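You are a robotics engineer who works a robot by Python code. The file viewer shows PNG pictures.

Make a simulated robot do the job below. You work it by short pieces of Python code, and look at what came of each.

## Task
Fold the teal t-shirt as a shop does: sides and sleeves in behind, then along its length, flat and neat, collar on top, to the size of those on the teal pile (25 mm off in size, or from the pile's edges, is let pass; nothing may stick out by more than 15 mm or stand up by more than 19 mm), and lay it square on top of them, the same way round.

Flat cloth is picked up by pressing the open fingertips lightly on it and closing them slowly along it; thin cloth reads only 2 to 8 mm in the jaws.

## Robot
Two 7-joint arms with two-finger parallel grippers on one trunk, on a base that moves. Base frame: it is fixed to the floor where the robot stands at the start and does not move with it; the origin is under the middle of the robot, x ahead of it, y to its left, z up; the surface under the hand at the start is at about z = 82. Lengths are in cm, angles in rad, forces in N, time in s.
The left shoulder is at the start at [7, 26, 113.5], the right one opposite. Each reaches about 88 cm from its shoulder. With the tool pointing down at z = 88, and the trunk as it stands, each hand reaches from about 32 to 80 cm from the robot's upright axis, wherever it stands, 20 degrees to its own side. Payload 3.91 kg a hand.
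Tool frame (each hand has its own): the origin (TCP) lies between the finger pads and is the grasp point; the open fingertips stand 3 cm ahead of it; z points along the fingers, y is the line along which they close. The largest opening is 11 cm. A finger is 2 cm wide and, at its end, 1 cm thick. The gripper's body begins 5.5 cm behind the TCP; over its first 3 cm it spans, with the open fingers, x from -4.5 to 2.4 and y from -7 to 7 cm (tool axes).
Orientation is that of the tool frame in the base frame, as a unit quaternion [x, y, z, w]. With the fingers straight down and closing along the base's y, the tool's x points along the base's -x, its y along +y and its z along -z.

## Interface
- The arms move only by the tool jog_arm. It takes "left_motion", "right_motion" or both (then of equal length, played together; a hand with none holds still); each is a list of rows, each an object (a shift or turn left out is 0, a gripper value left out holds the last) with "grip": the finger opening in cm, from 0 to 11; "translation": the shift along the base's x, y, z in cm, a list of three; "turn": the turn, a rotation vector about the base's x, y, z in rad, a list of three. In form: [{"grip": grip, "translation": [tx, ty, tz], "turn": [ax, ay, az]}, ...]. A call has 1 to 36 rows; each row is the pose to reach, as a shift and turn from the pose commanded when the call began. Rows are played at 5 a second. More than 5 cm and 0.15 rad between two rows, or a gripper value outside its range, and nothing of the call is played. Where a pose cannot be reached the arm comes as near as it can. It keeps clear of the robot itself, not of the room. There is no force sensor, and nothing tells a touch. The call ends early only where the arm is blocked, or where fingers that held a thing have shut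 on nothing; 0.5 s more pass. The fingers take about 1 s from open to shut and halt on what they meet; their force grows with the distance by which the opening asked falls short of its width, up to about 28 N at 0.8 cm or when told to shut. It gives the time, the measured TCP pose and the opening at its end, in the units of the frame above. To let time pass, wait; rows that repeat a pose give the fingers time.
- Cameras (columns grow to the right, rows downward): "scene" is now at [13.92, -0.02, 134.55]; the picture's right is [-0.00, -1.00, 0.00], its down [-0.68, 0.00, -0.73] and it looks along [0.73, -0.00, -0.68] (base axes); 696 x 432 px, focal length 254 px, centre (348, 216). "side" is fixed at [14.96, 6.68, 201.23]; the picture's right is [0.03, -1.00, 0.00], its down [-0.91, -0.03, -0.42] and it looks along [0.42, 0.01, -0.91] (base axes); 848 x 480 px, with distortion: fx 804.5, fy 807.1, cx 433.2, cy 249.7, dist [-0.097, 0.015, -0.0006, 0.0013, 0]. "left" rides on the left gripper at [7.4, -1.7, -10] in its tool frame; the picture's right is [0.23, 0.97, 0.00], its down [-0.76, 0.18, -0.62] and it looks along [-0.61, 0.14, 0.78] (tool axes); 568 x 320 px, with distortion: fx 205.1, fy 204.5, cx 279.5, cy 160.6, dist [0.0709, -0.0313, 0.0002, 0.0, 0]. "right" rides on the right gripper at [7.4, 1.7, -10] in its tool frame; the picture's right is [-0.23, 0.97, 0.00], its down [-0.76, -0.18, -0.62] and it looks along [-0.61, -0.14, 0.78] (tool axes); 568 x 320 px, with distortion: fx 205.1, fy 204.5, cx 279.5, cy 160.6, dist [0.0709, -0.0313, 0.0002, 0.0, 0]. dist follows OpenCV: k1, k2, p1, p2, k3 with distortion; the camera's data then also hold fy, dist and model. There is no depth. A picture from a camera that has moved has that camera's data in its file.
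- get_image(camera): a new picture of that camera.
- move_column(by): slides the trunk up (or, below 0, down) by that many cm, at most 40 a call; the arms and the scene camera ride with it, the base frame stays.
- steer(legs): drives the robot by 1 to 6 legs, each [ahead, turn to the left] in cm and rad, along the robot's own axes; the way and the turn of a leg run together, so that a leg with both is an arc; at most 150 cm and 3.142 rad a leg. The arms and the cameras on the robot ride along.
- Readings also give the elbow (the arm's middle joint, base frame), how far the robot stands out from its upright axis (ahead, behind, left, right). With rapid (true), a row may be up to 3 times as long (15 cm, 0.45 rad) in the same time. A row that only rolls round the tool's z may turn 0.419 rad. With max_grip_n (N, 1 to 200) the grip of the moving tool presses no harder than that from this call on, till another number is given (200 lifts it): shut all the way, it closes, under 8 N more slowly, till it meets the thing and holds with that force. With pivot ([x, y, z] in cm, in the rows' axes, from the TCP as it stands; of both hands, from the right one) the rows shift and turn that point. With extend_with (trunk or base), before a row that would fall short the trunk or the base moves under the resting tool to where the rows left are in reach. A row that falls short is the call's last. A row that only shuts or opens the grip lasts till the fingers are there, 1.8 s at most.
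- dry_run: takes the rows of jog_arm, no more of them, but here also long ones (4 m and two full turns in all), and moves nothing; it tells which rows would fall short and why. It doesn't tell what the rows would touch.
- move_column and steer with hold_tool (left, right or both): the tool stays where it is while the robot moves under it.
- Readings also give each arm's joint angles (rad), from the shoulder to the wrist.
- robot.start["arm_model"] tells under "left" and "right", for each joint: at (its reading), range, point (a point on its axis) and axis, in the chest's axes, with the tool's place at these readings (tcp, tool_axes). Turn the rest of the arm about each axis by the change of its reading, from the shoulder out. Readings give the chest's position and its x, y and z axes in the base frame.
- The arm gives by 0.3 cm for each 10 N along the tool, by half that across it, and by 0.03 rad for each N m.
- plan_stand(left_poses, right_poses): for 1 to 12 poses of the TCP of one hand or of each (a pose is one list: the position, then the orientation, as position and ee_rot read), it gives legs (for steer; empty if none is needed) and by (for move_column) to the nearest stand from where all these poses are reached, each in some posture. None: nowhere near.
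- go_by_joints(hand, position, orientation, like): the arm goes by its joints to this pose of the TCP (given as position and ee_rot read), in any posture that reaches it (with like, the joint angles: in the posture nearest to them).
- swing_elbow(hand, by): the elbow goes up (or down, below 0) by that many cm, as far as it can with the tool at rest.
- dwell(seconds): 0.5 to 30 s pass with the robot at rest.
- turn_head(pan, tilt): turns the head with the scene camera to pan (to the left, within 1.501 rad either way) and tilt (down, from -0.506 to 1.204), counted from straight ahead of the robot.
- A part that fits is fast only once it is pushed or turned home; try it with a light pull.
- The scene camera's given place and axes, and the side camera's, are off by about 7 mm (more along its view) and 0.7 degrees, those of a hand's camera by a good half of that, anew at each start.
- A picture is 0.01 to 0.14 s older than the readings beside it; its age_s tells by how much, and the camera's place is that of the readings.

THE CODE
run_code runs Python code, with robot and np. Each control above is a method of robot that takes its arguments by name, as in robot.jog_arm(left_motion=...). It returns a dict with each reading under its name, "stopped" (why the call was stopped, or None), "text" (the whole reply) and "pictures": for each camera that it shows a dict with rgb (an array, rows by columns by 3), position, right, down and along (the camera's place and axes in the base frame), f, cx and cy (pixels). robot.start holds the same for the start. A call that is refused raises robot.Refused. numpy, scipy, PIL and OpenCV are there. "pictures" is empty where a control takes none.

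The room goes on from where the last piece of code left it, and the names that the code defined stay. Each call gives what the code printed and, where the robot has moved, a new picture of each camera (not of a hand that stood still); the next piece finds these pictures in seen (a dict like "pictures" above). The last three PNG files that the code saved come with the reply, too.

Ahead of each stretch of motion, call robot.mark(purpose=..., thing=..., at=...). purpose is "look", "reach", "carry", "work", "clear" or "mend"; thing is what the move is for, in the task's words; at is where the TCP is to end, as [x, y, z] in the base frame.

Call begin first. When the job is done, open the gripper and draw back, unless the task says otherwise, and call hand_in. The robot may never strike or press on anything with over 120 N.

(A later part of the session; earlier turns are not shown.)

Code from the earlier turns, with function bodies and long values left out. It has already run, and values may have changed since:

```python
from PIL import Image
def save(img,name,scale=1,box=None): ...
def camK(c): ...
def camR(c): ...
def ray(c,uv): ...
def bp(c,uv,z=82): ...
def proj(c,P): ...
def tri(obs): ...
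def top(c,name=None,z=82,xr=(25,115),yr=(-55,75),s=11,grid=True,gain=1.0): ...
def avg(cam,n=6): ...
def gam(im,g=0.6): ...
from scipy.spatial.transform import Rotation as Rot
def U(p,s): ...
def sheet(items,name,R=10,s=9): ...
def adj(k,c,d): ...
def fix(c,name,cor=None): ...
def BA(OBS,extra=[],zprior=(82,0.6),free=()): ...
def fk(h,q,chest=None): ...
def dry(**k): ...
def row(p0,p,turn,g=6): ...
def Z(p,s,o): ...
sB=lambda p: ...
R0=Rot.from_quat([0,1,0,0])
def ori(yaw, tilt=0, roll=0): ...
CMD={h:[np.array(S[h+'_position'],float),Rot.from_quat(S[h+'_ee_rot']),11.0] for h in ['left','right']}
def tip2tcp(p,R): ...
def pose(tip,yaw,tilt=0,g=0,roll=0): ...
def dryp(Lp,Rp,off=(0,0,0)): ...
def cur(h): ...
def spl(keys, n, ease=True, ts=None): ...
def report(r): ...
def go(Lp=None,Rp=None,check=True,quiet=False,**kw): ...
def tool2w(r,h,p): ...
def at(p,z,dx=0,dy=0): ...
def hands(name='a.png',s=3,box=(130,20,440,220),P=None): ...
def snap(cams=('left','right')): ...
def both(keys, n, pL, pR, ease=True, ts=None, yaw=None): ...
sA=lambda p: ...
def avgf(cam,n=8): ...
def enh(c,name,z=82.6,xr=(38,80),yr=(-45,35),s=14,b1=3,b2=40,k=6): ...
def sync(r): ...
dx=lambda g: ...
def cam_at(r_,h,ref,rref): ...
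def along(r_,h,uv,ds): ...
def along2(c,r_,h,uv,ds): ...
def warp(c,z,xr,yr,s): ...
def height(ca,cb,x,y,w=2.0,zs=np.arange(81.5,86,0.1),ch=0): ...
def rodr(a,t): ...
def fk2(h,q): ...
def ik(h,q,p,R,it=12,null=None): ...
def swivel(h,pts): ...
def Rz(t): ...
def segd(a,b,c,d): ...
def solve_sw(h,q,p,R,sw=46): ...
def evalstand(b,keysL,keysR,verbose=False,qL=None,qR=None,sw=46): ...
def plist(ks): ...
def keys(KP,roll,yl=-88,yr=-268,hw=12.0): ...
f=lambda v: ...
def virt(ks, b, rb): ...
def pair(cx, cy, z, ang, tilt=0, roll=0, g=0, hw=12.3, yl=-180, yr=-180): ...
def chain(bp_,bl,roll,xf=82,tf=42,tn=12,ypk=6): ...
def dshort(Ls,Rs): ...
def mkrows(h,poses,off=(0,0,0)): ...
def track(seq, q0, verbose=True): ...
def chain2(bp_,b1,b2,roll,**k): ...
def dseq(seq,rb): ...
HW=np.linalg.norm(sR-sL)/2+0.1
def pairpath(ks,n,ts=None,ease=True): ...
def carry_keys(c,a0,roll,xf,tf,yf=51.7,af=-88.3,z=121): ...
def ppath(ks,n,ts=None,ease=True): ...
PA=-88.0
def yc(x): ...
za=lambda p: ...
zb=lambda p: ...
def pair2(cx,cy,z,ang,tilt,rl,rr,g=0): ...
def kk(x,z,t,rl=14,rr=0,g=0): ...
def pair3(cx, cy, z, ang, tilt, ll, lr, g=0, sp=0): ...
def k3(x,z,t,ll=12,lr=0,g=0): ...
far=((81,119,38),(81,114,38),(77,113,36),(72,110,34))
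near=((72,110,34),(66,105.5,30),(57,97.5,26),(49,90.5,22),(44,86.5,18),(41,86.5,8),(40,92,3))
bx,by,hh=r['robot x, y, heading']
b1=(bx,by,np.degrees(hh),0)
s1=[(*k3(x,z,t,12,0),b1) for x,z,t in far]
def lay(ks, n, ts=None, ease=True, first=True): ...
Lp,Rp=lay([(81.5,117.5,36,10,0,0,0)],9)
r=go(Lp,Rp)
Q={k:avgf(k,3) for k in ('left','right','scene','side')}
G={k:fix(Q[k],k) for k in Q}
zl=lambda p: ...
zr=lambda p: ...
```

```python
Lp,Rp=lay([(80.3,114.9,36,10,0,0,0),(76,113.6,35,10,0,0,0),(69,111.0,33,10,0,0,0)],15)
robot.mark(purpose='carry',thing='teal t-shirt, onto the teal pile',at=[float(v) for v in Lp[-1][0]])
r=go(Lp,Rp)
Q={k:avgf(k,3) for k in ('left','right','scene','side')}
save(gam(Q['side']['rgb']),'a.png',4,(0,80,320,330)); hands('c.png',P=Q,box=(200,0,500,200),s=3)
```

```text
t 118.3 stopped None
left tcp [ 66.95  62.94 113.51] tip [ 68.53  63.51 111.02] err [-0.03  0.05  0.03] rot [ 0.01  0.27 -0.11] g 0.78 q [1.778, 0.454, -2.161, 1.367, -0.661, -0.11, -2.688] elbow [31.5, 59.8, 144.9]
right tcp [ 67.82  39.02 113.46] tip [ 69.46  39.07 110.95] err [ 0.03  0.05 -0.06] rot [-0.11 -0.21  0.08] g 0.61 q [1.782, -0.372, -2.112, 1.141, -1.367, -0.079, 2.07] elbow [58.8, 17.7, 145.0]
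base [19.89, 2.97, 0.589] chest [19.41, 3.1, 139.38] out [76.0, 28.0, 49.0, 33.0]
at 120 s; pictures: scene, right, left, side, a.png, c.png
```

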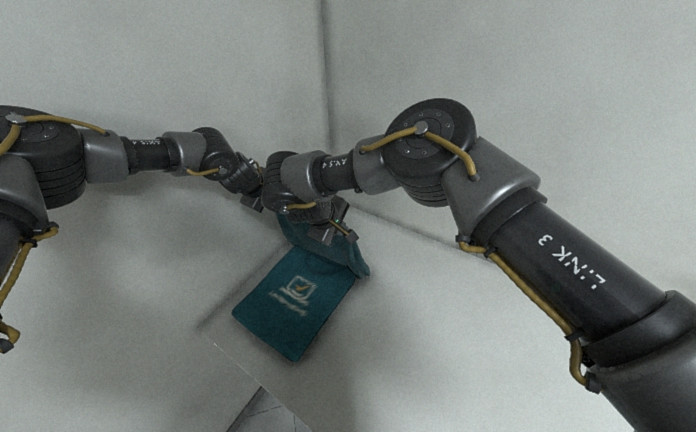

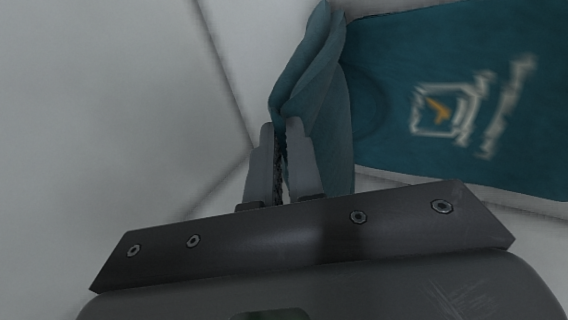

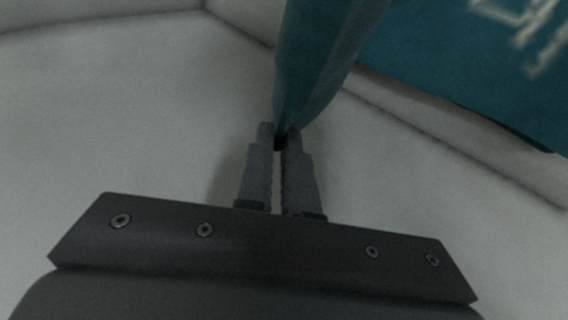

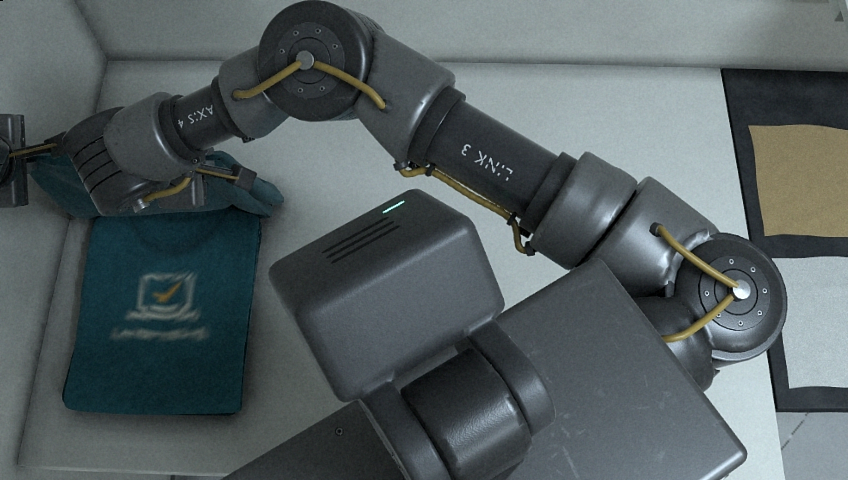

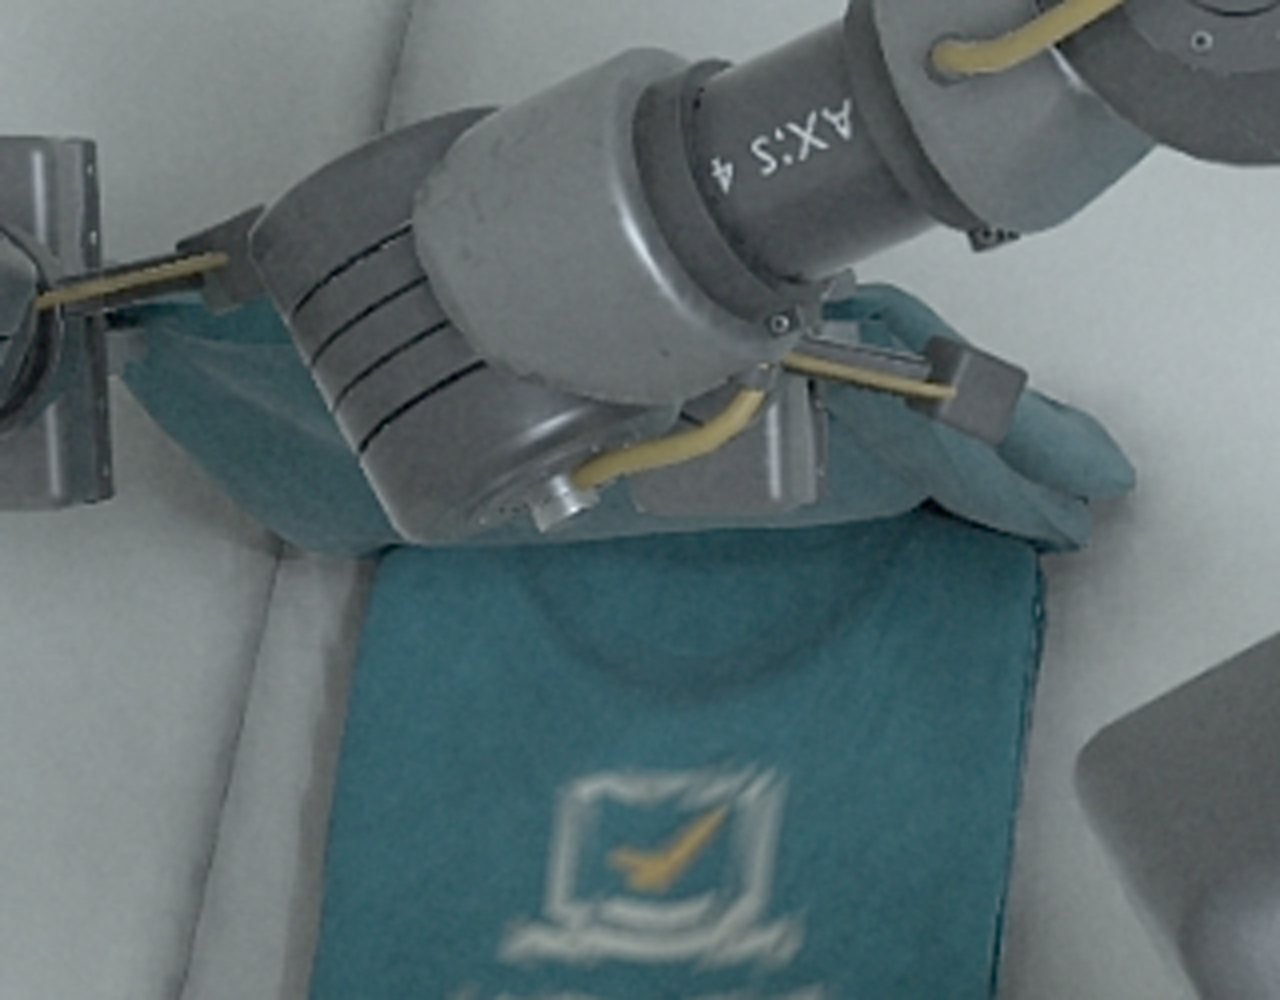

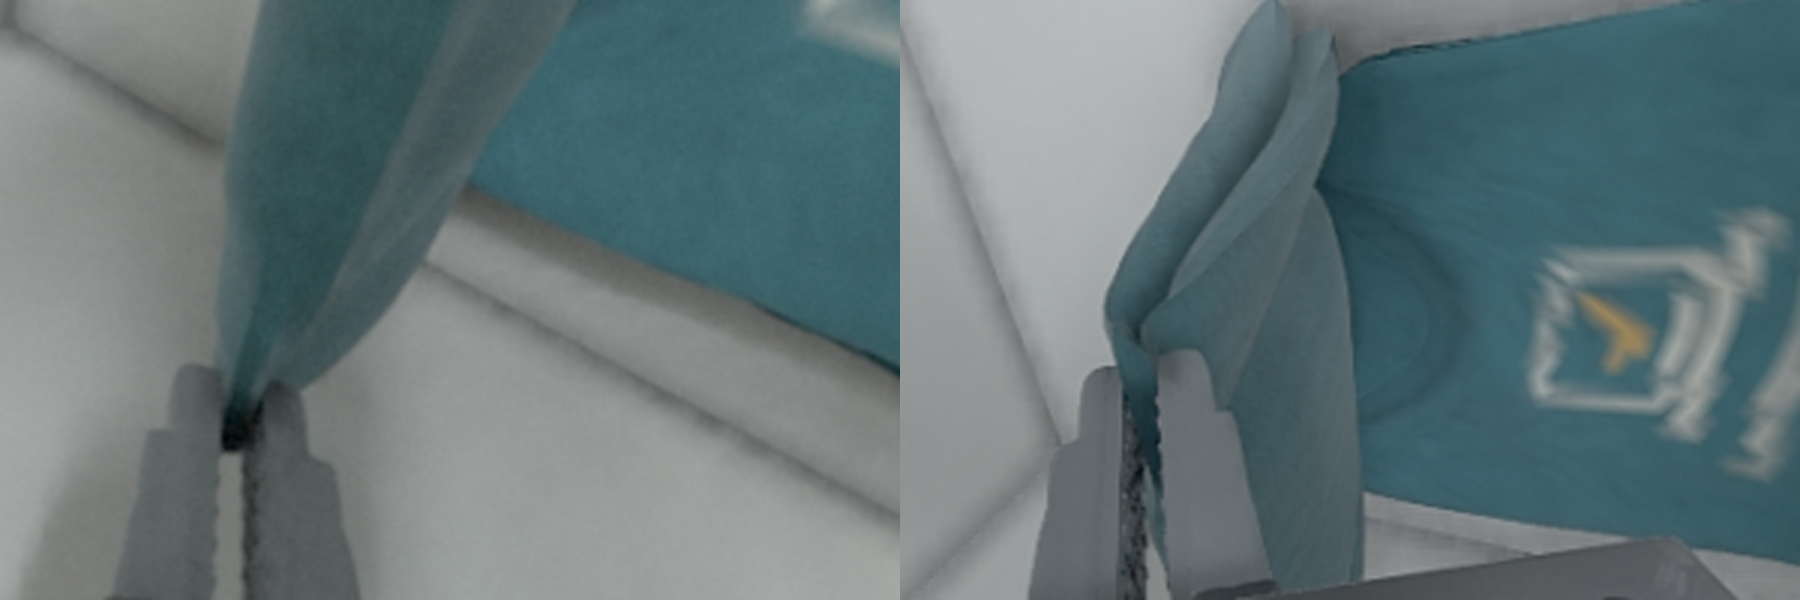

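```python
bx,by,hh=r['robot x, y, heading']
near2=((69,111,33),(64,108.3,30),(58,103.3,27),(52,96,24),(47.5,90,21),(44,86.6,18),(41,86.5,8),(40,92,3))
for t2 in (47,50,53):
    s2=[(*k3(x,z,t,10,0),(bx,by,t2,0)) for x,z,t in near2]
    print('near',t2,round(track([(a,b,(c[0],c[1],c[2],26)) for a,b,c in s2],r,False),1),dseq(s2,r))
```

```text
near 47 68.4 right: row 6 (row 6: the arm would meet the robot's body; short by 0.7 cm and 0.0 
near 50 67.2 every row is in reach
near 53 66.0 every row is in reach
at 120 s; pictures: scene, side
```

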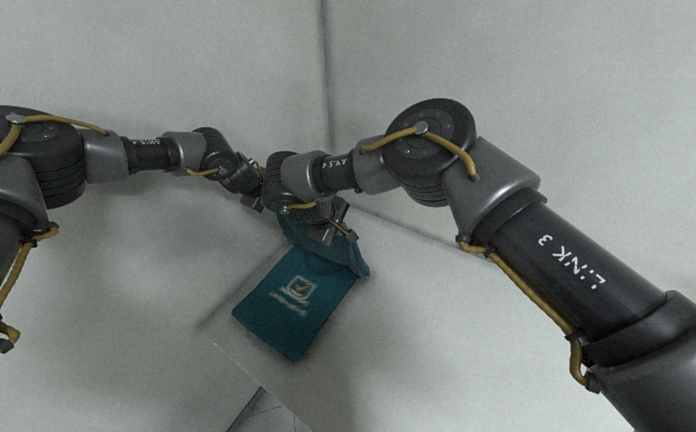

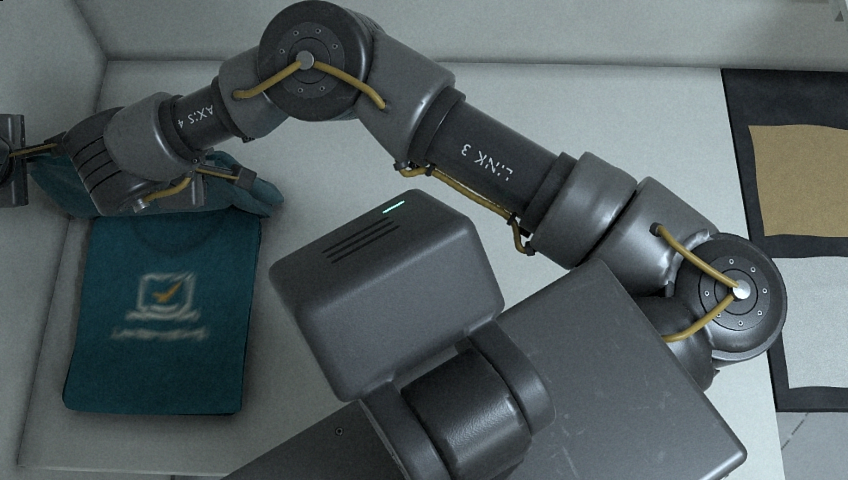

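```python
robot.mark(purpose='carry',thing='teal t-shirt, onto the teal pile',at=[55.0,62.5,104.0])
r=robot.steer(legs=[[0,float(np.radians(52)-hh)]],hold_tool='both'); report(r); sync(r)
Lp,Rp=lay([(64,108.3,30,10,0,0,0),(58,103.3,27,10,0,0,0),(54,98.5,25,10,0,0,0)],16)
r=go(Lp,Rp)
Q={k:avgf(k,3) for k in ('left','right','scene','side')}
save(gam(Q['side']['rgb']),'a.png',4,(0,150,320,400)); hands('c.png',P=Q,box=(120,0,420,200),s=3)
```

```text
t 123.0 stopped None
left tcp [ 66.83  62.94 113.52] tip [ 68.41  63.52 111.03] err [-0.15  0.05  0.04] rot [ 0.08  0.35 -0.08] g 0.78 q [1.667, -0.096, -2.159, 0.782, -0.634, 0.201, -2.833] elbow [30.8, 50.3, 141.3]
right tcp [ 67.71  39.06 113.52] tip [ 69.34  39.13 111.  ] err [-0.08  0.09  0.  ] rot [0.18 0.13 0.25] g 0.61 q [1.822, 0.044, -2.112, 1.623, -1.464, -0.154, 2.433] elbow [66.1, 22.7, 147.3]
base [19.38, 2.96, 0.914] chest [19.4, 3.05, 139.4] out [79.0, 28.0, 32.0, 33.0]
t 126.8 stopped None
left tcp [ 52.38  62.38 101.2 ] tip [53.62 62.94 98.53] err [0.04 0.   0.02] rot [-0.05 -0.17 -0.  ] g 0.54 q [1.587, 0.201, -2.222, 1.302, -0.576, -0.119, -2.817] elbow [22.0, 57.4, 138.2]
right tcp [ 53.13  38.47 101.18] tip [54.4  38.51 98.46] err [-0.03  0.02 -0.04] rot [-0.09  0.01 -0.11] g 0.61 q [1.646, -0.25, -2.244, 1.588, -1.276, -0.119, 2.724] elbow [57.1, 28.4, 140.2]
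base [19.38, 2.96, 0.914] chest [19.37, 3.09, 139.41] out [70.0, 28.0, 39.0, 33.0]
at 127 s; pictures: scene, right, left, side, a.png, c.png
```

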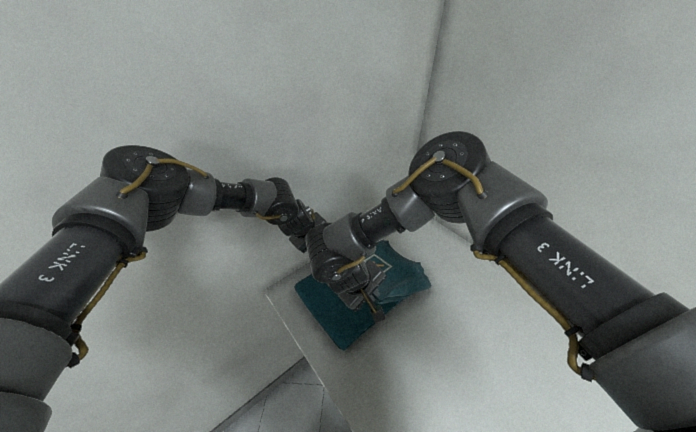

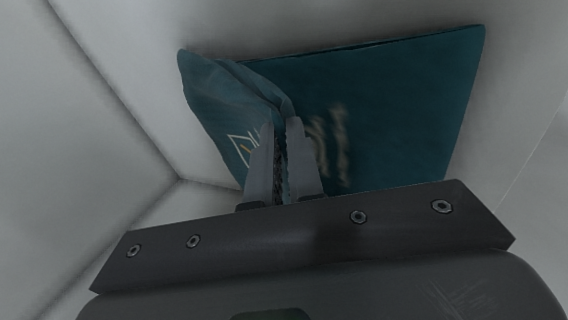

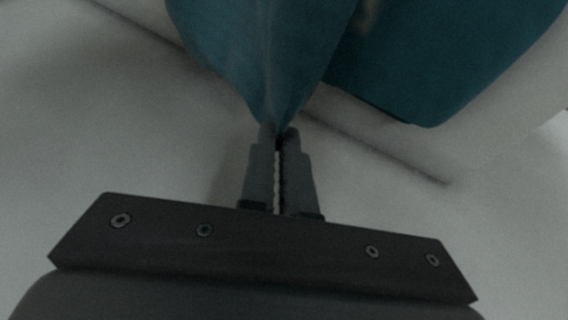

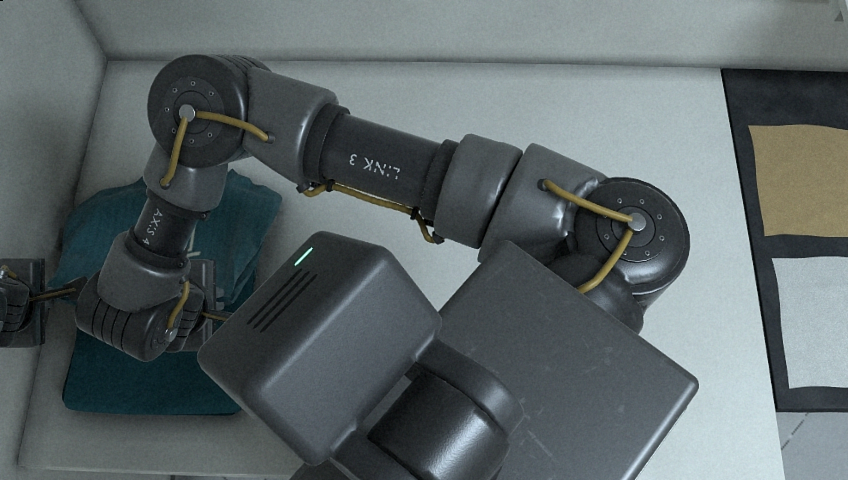

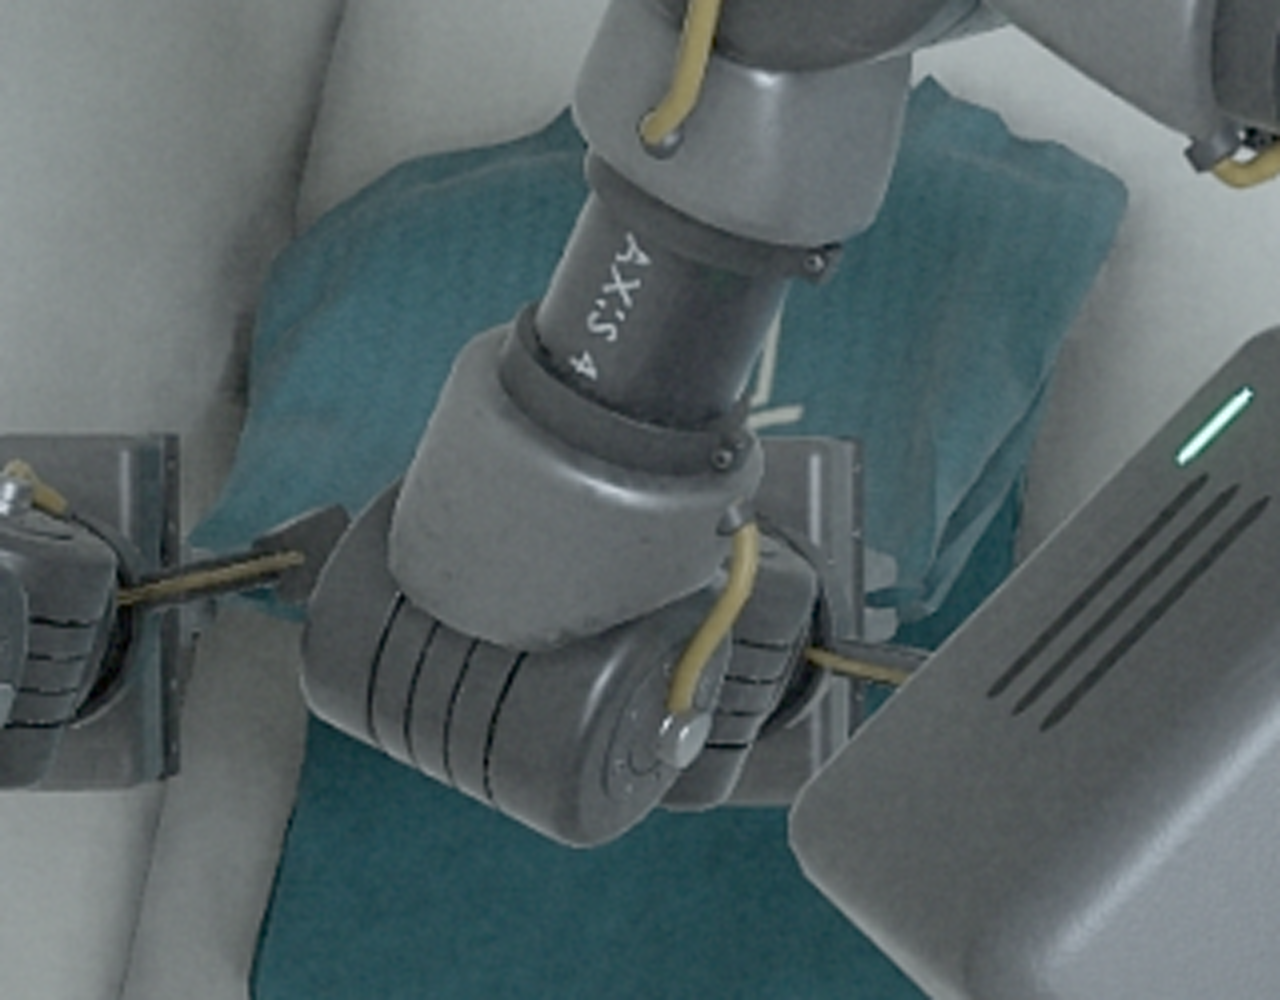

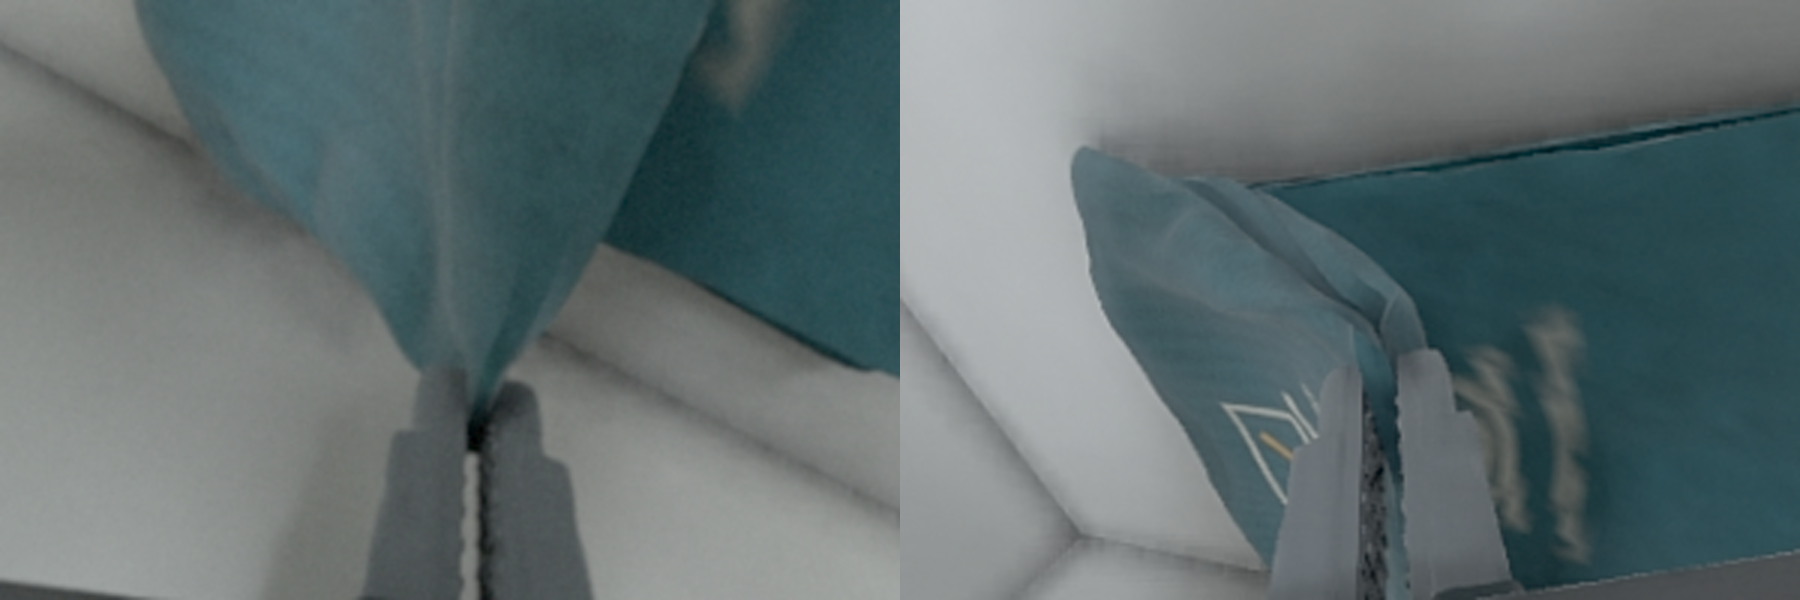

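```python
P6=Q; G={k:fix(Q[k],k) for k in Q}
ims=[top(G[k],None,z=85.5,xr=(45,88),yr=(28,74),s=13,gain=2.0) for k in ('side','scene','right')]
Image.fromarray(np.hstack(ims)).save('a.png')
save(gam(Q['scene']['rgb']),'b.png',9,(330,225,450,345))
save(gam(Q['left']['rgb'],0.5),'c.png',5,(140,0,400,160))
```

```text
at 127 s; pictures: a.png, b.png, c.png
```

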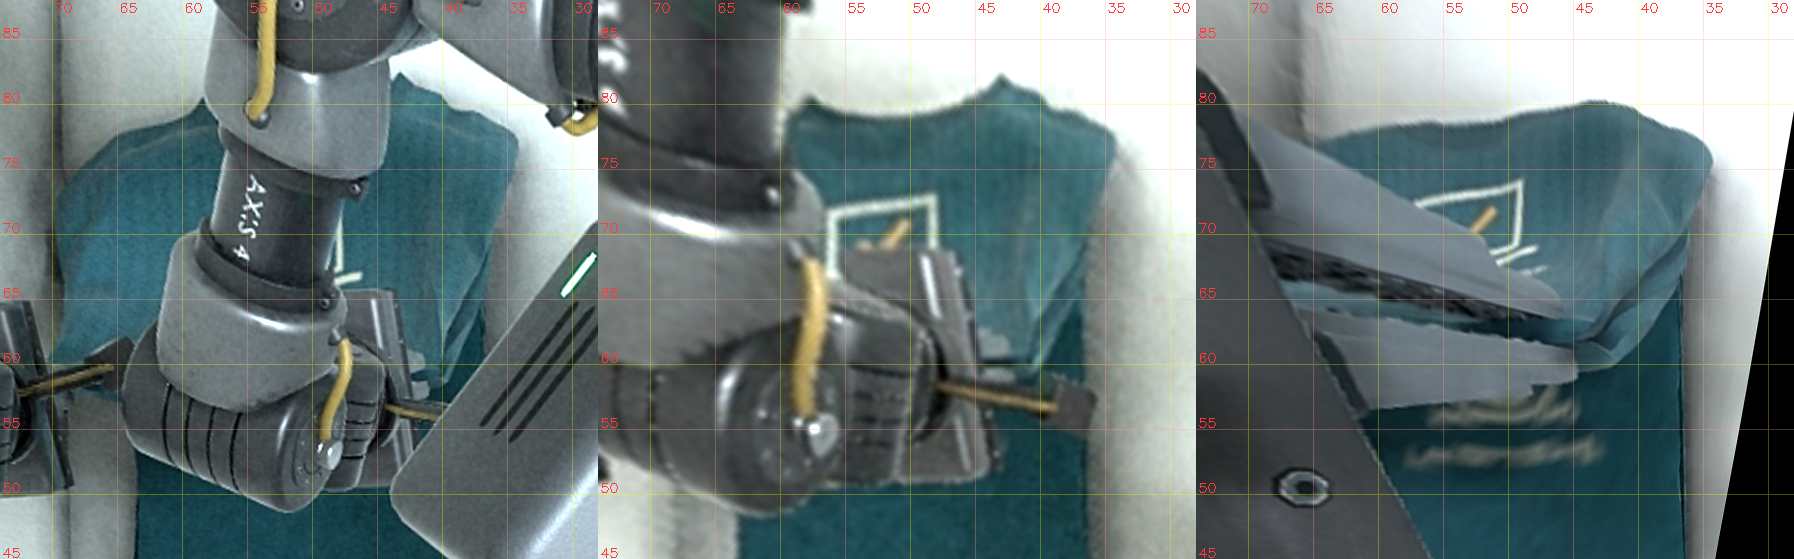

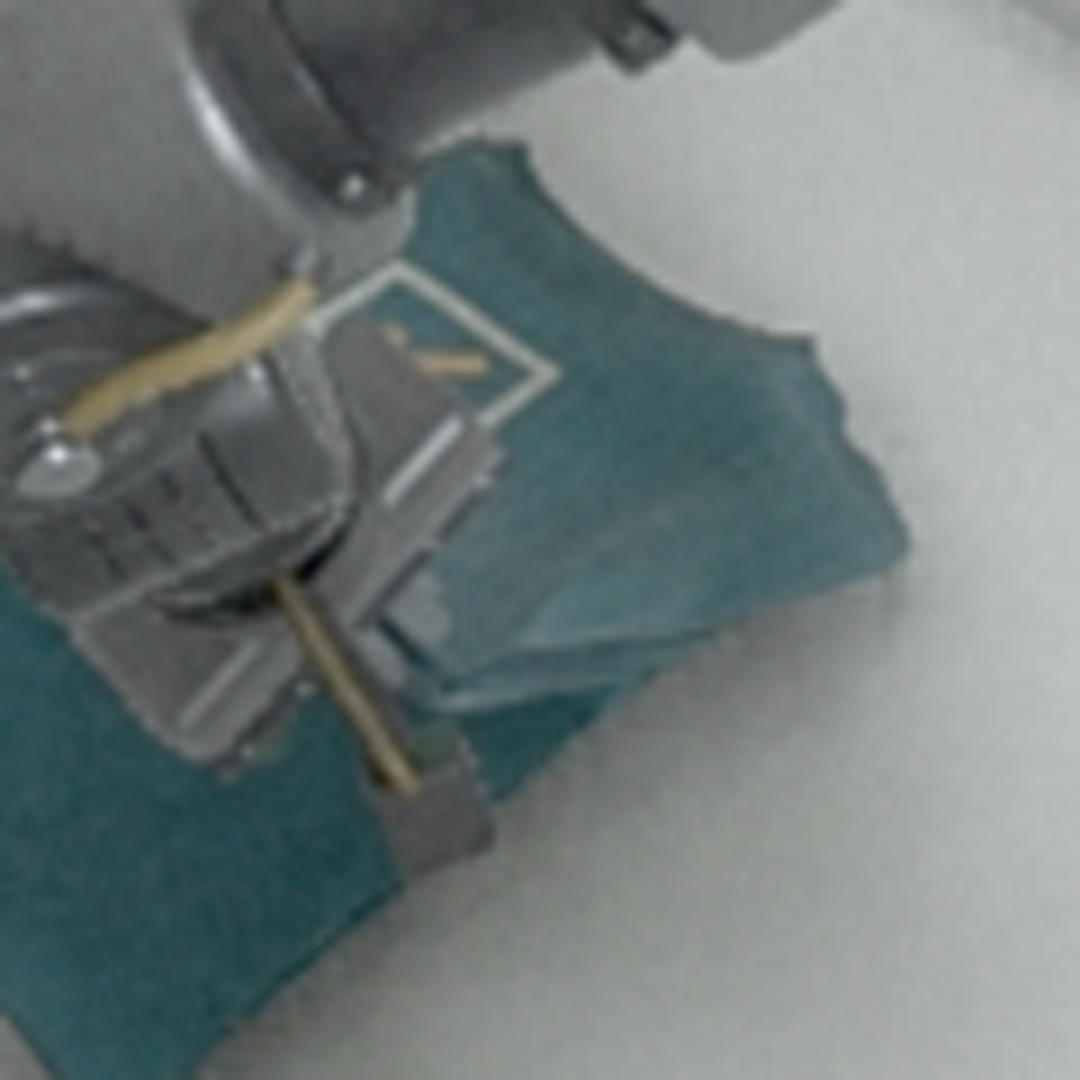

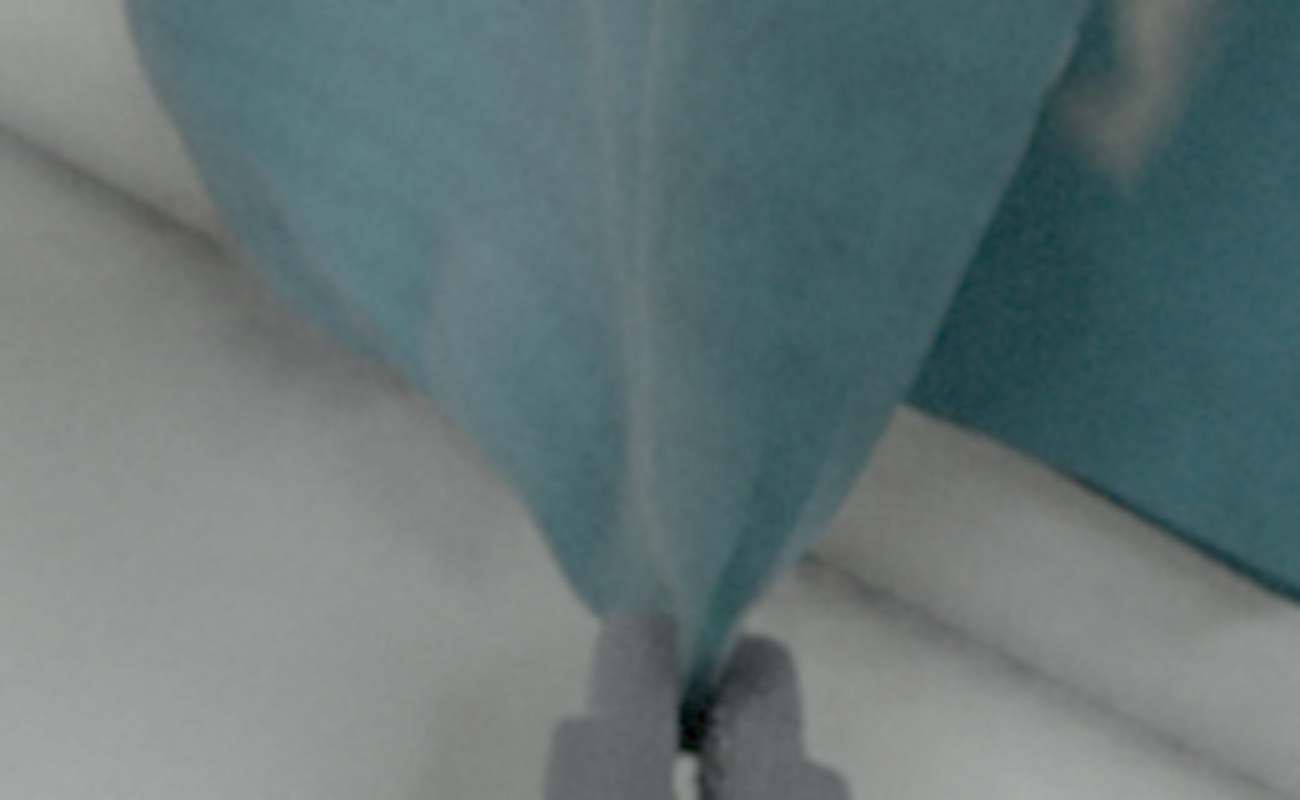

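```python
Lp,Rp=lay([(50.5,94,23,6,0,0,0),(47,89.8,21,3,0,0,0),(43.8,87.0,19,2,0,0,0)],15)
print('wall',track([(l,r_,(19.4,3,52.4,26)) for l,r_ in zip(Lp[2::3],Rp[2::3])],r,False))
robot.mark(purpose='carry',thing='teal t-shirt, onto the teal pile',at=[float(v) for v in Lp[-1][0]])
r=go(Lp,Rp)
Q={k:avgf(k,3) for k in ('left','right','scene','side')}; P7=Q; G={k:fix(Q[k],k) for k in Q}
ims=[top(G[k],None,z=86.5,xr=(36,84),yr=(28,74),s=13,gain=2.0) for k in ('side','scene','right')]
Image.fromarray(np.hstack(ims)).save('a.png')
hands('c.png',P=Q,box=(50,0,350,200),s=3)
```

```text
wall 68.06237559873885
t 130.3 stopped None
left tcp [42.58 62.43 90.12] tip [43.57 62.57 87.29] err [ 0.18 -0.02  0.29] rot [ 0.05 -0.34  0.05] g 0.54 q [1.414, 0.323, -2.311, 1.257, -0.443, -0.01, -2.978] elbow [17.2, 58.8, 131.6]
right tcp [43.35 38.08 90.08] tip [44.36 38.11 87.25] err [ 0.1  -0.03  0.24] rot [ 0.16 -0.63 -0.41] g 0.68 q [1.271, -0.363, -2.166, 1.253, -1.323, -0.307, 2.616] elbow [51.5, 28.0, 127.6]
base [19.38, 2.96, 0.914] chest [19.35, 2.93, 139.45] out [65.0, 28.0, 44.0, 33.0]
at 131 s; pictures: scene, right, left, side, a.png, c.png
```

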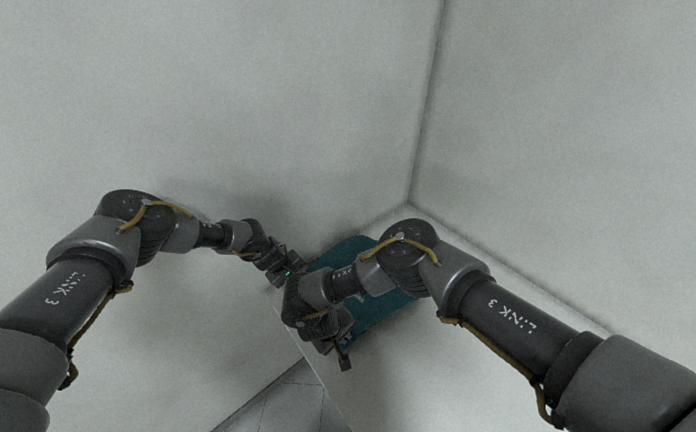

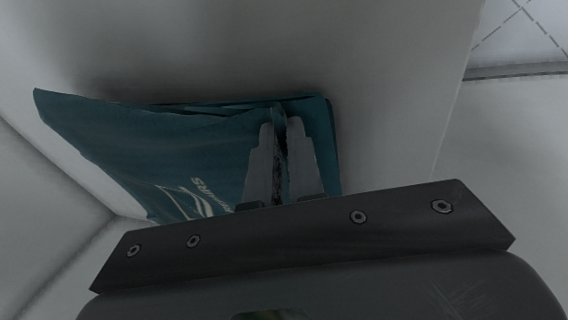

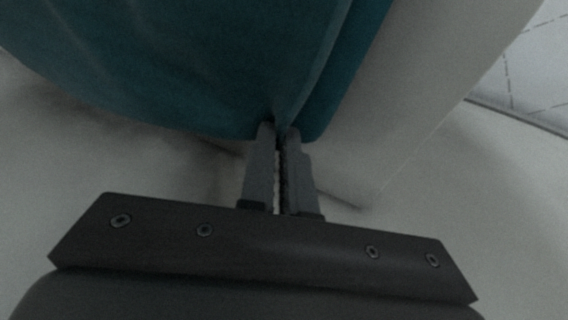

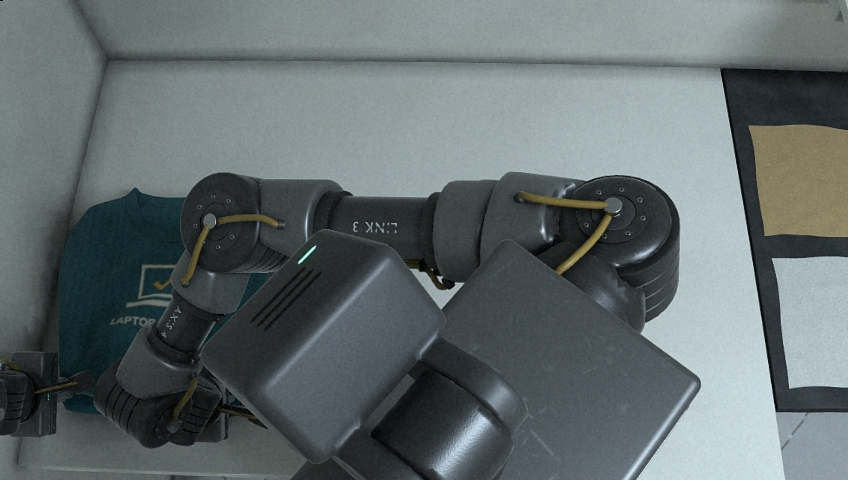

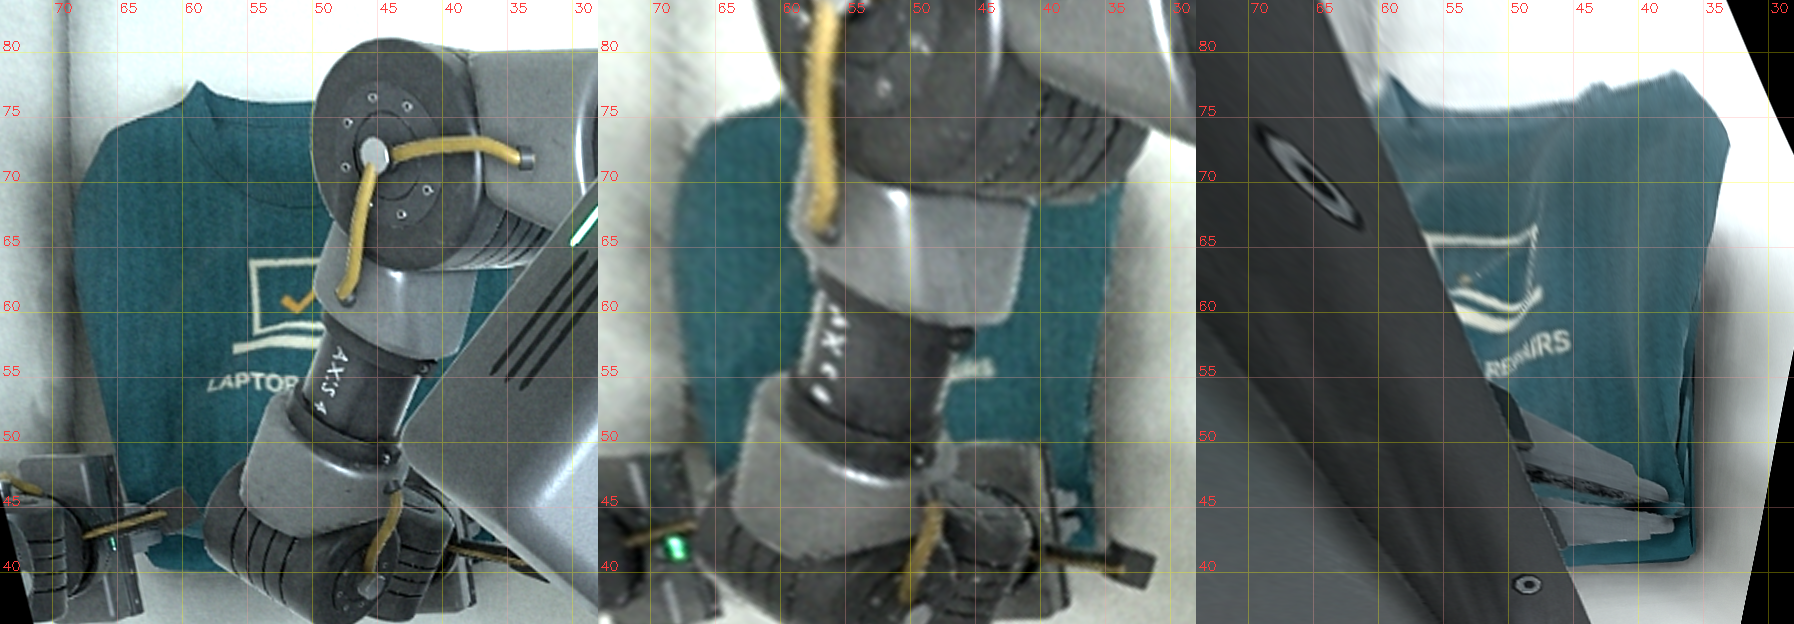

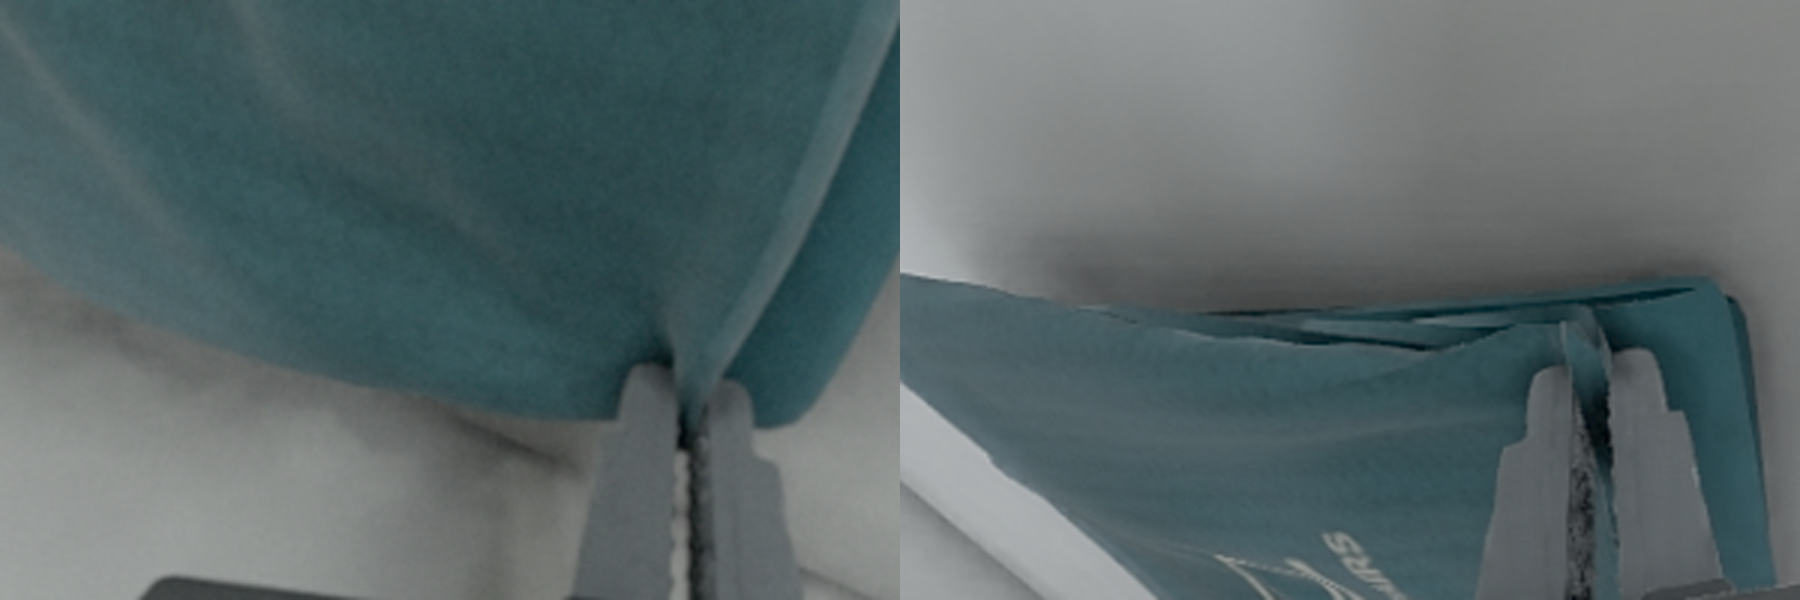

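```python
zs=np.arange(84,91,0.1)
for x,y in ((64,53),(60,53),(57.5,54),(55,55),(55,44),(77,58.7)):
    print(x,y,[(a,b,*[round(float(v),2) for v in height(G[a],G[b],x,y,w=1.8,zs=zs)]) for a,b in (('side','right'),('scene','right'),('side','left'))])
save(gam(Q['right']['rgb'],0.45),'a.png',5,(20,70,360,240))
save(gam(Q['side']['rgb'],0.6),'b.png',5,(30,170,260,430))
save(gam(P6['right']['rgb'],0.45),'c.png',5,(200,0,530,210))
```

```text
64 53 [('side', 'right', 87.5, 0.87), ('scene', 'right', 89.0, 0.43), ('side', 'left', 84.0, nan)]
60 53 [('side', 'right', 84.4, 0.33), ('scene', 'right', 85.1, 0.45), ('side', 'left', 84.0, nan)]
57.5 54 [('side', 'right', 84.4, 0.51), ('scene', 'right', 84.0, 0.32), ('side', 'left', 84.0, nan)]
55 55 [('side', 'right', 89.6, 0.34), ('scene', 'right', 89.7, 0.42), ('side', 'left', 84.0, nan)]
55 44 [('side', 'right', 90.8, 0.36), ('scene', 'right', 88.3, 0.91), ('side', 'left', 84.0, nan)]
77 58.7 [('side', 'right', 86.6, 0.88), ('scene', 'right', 85.6, 0.44), ('side', 'left', 84.0, nan)]
at 131 s; pictures: a.png, b.png, c.png
```

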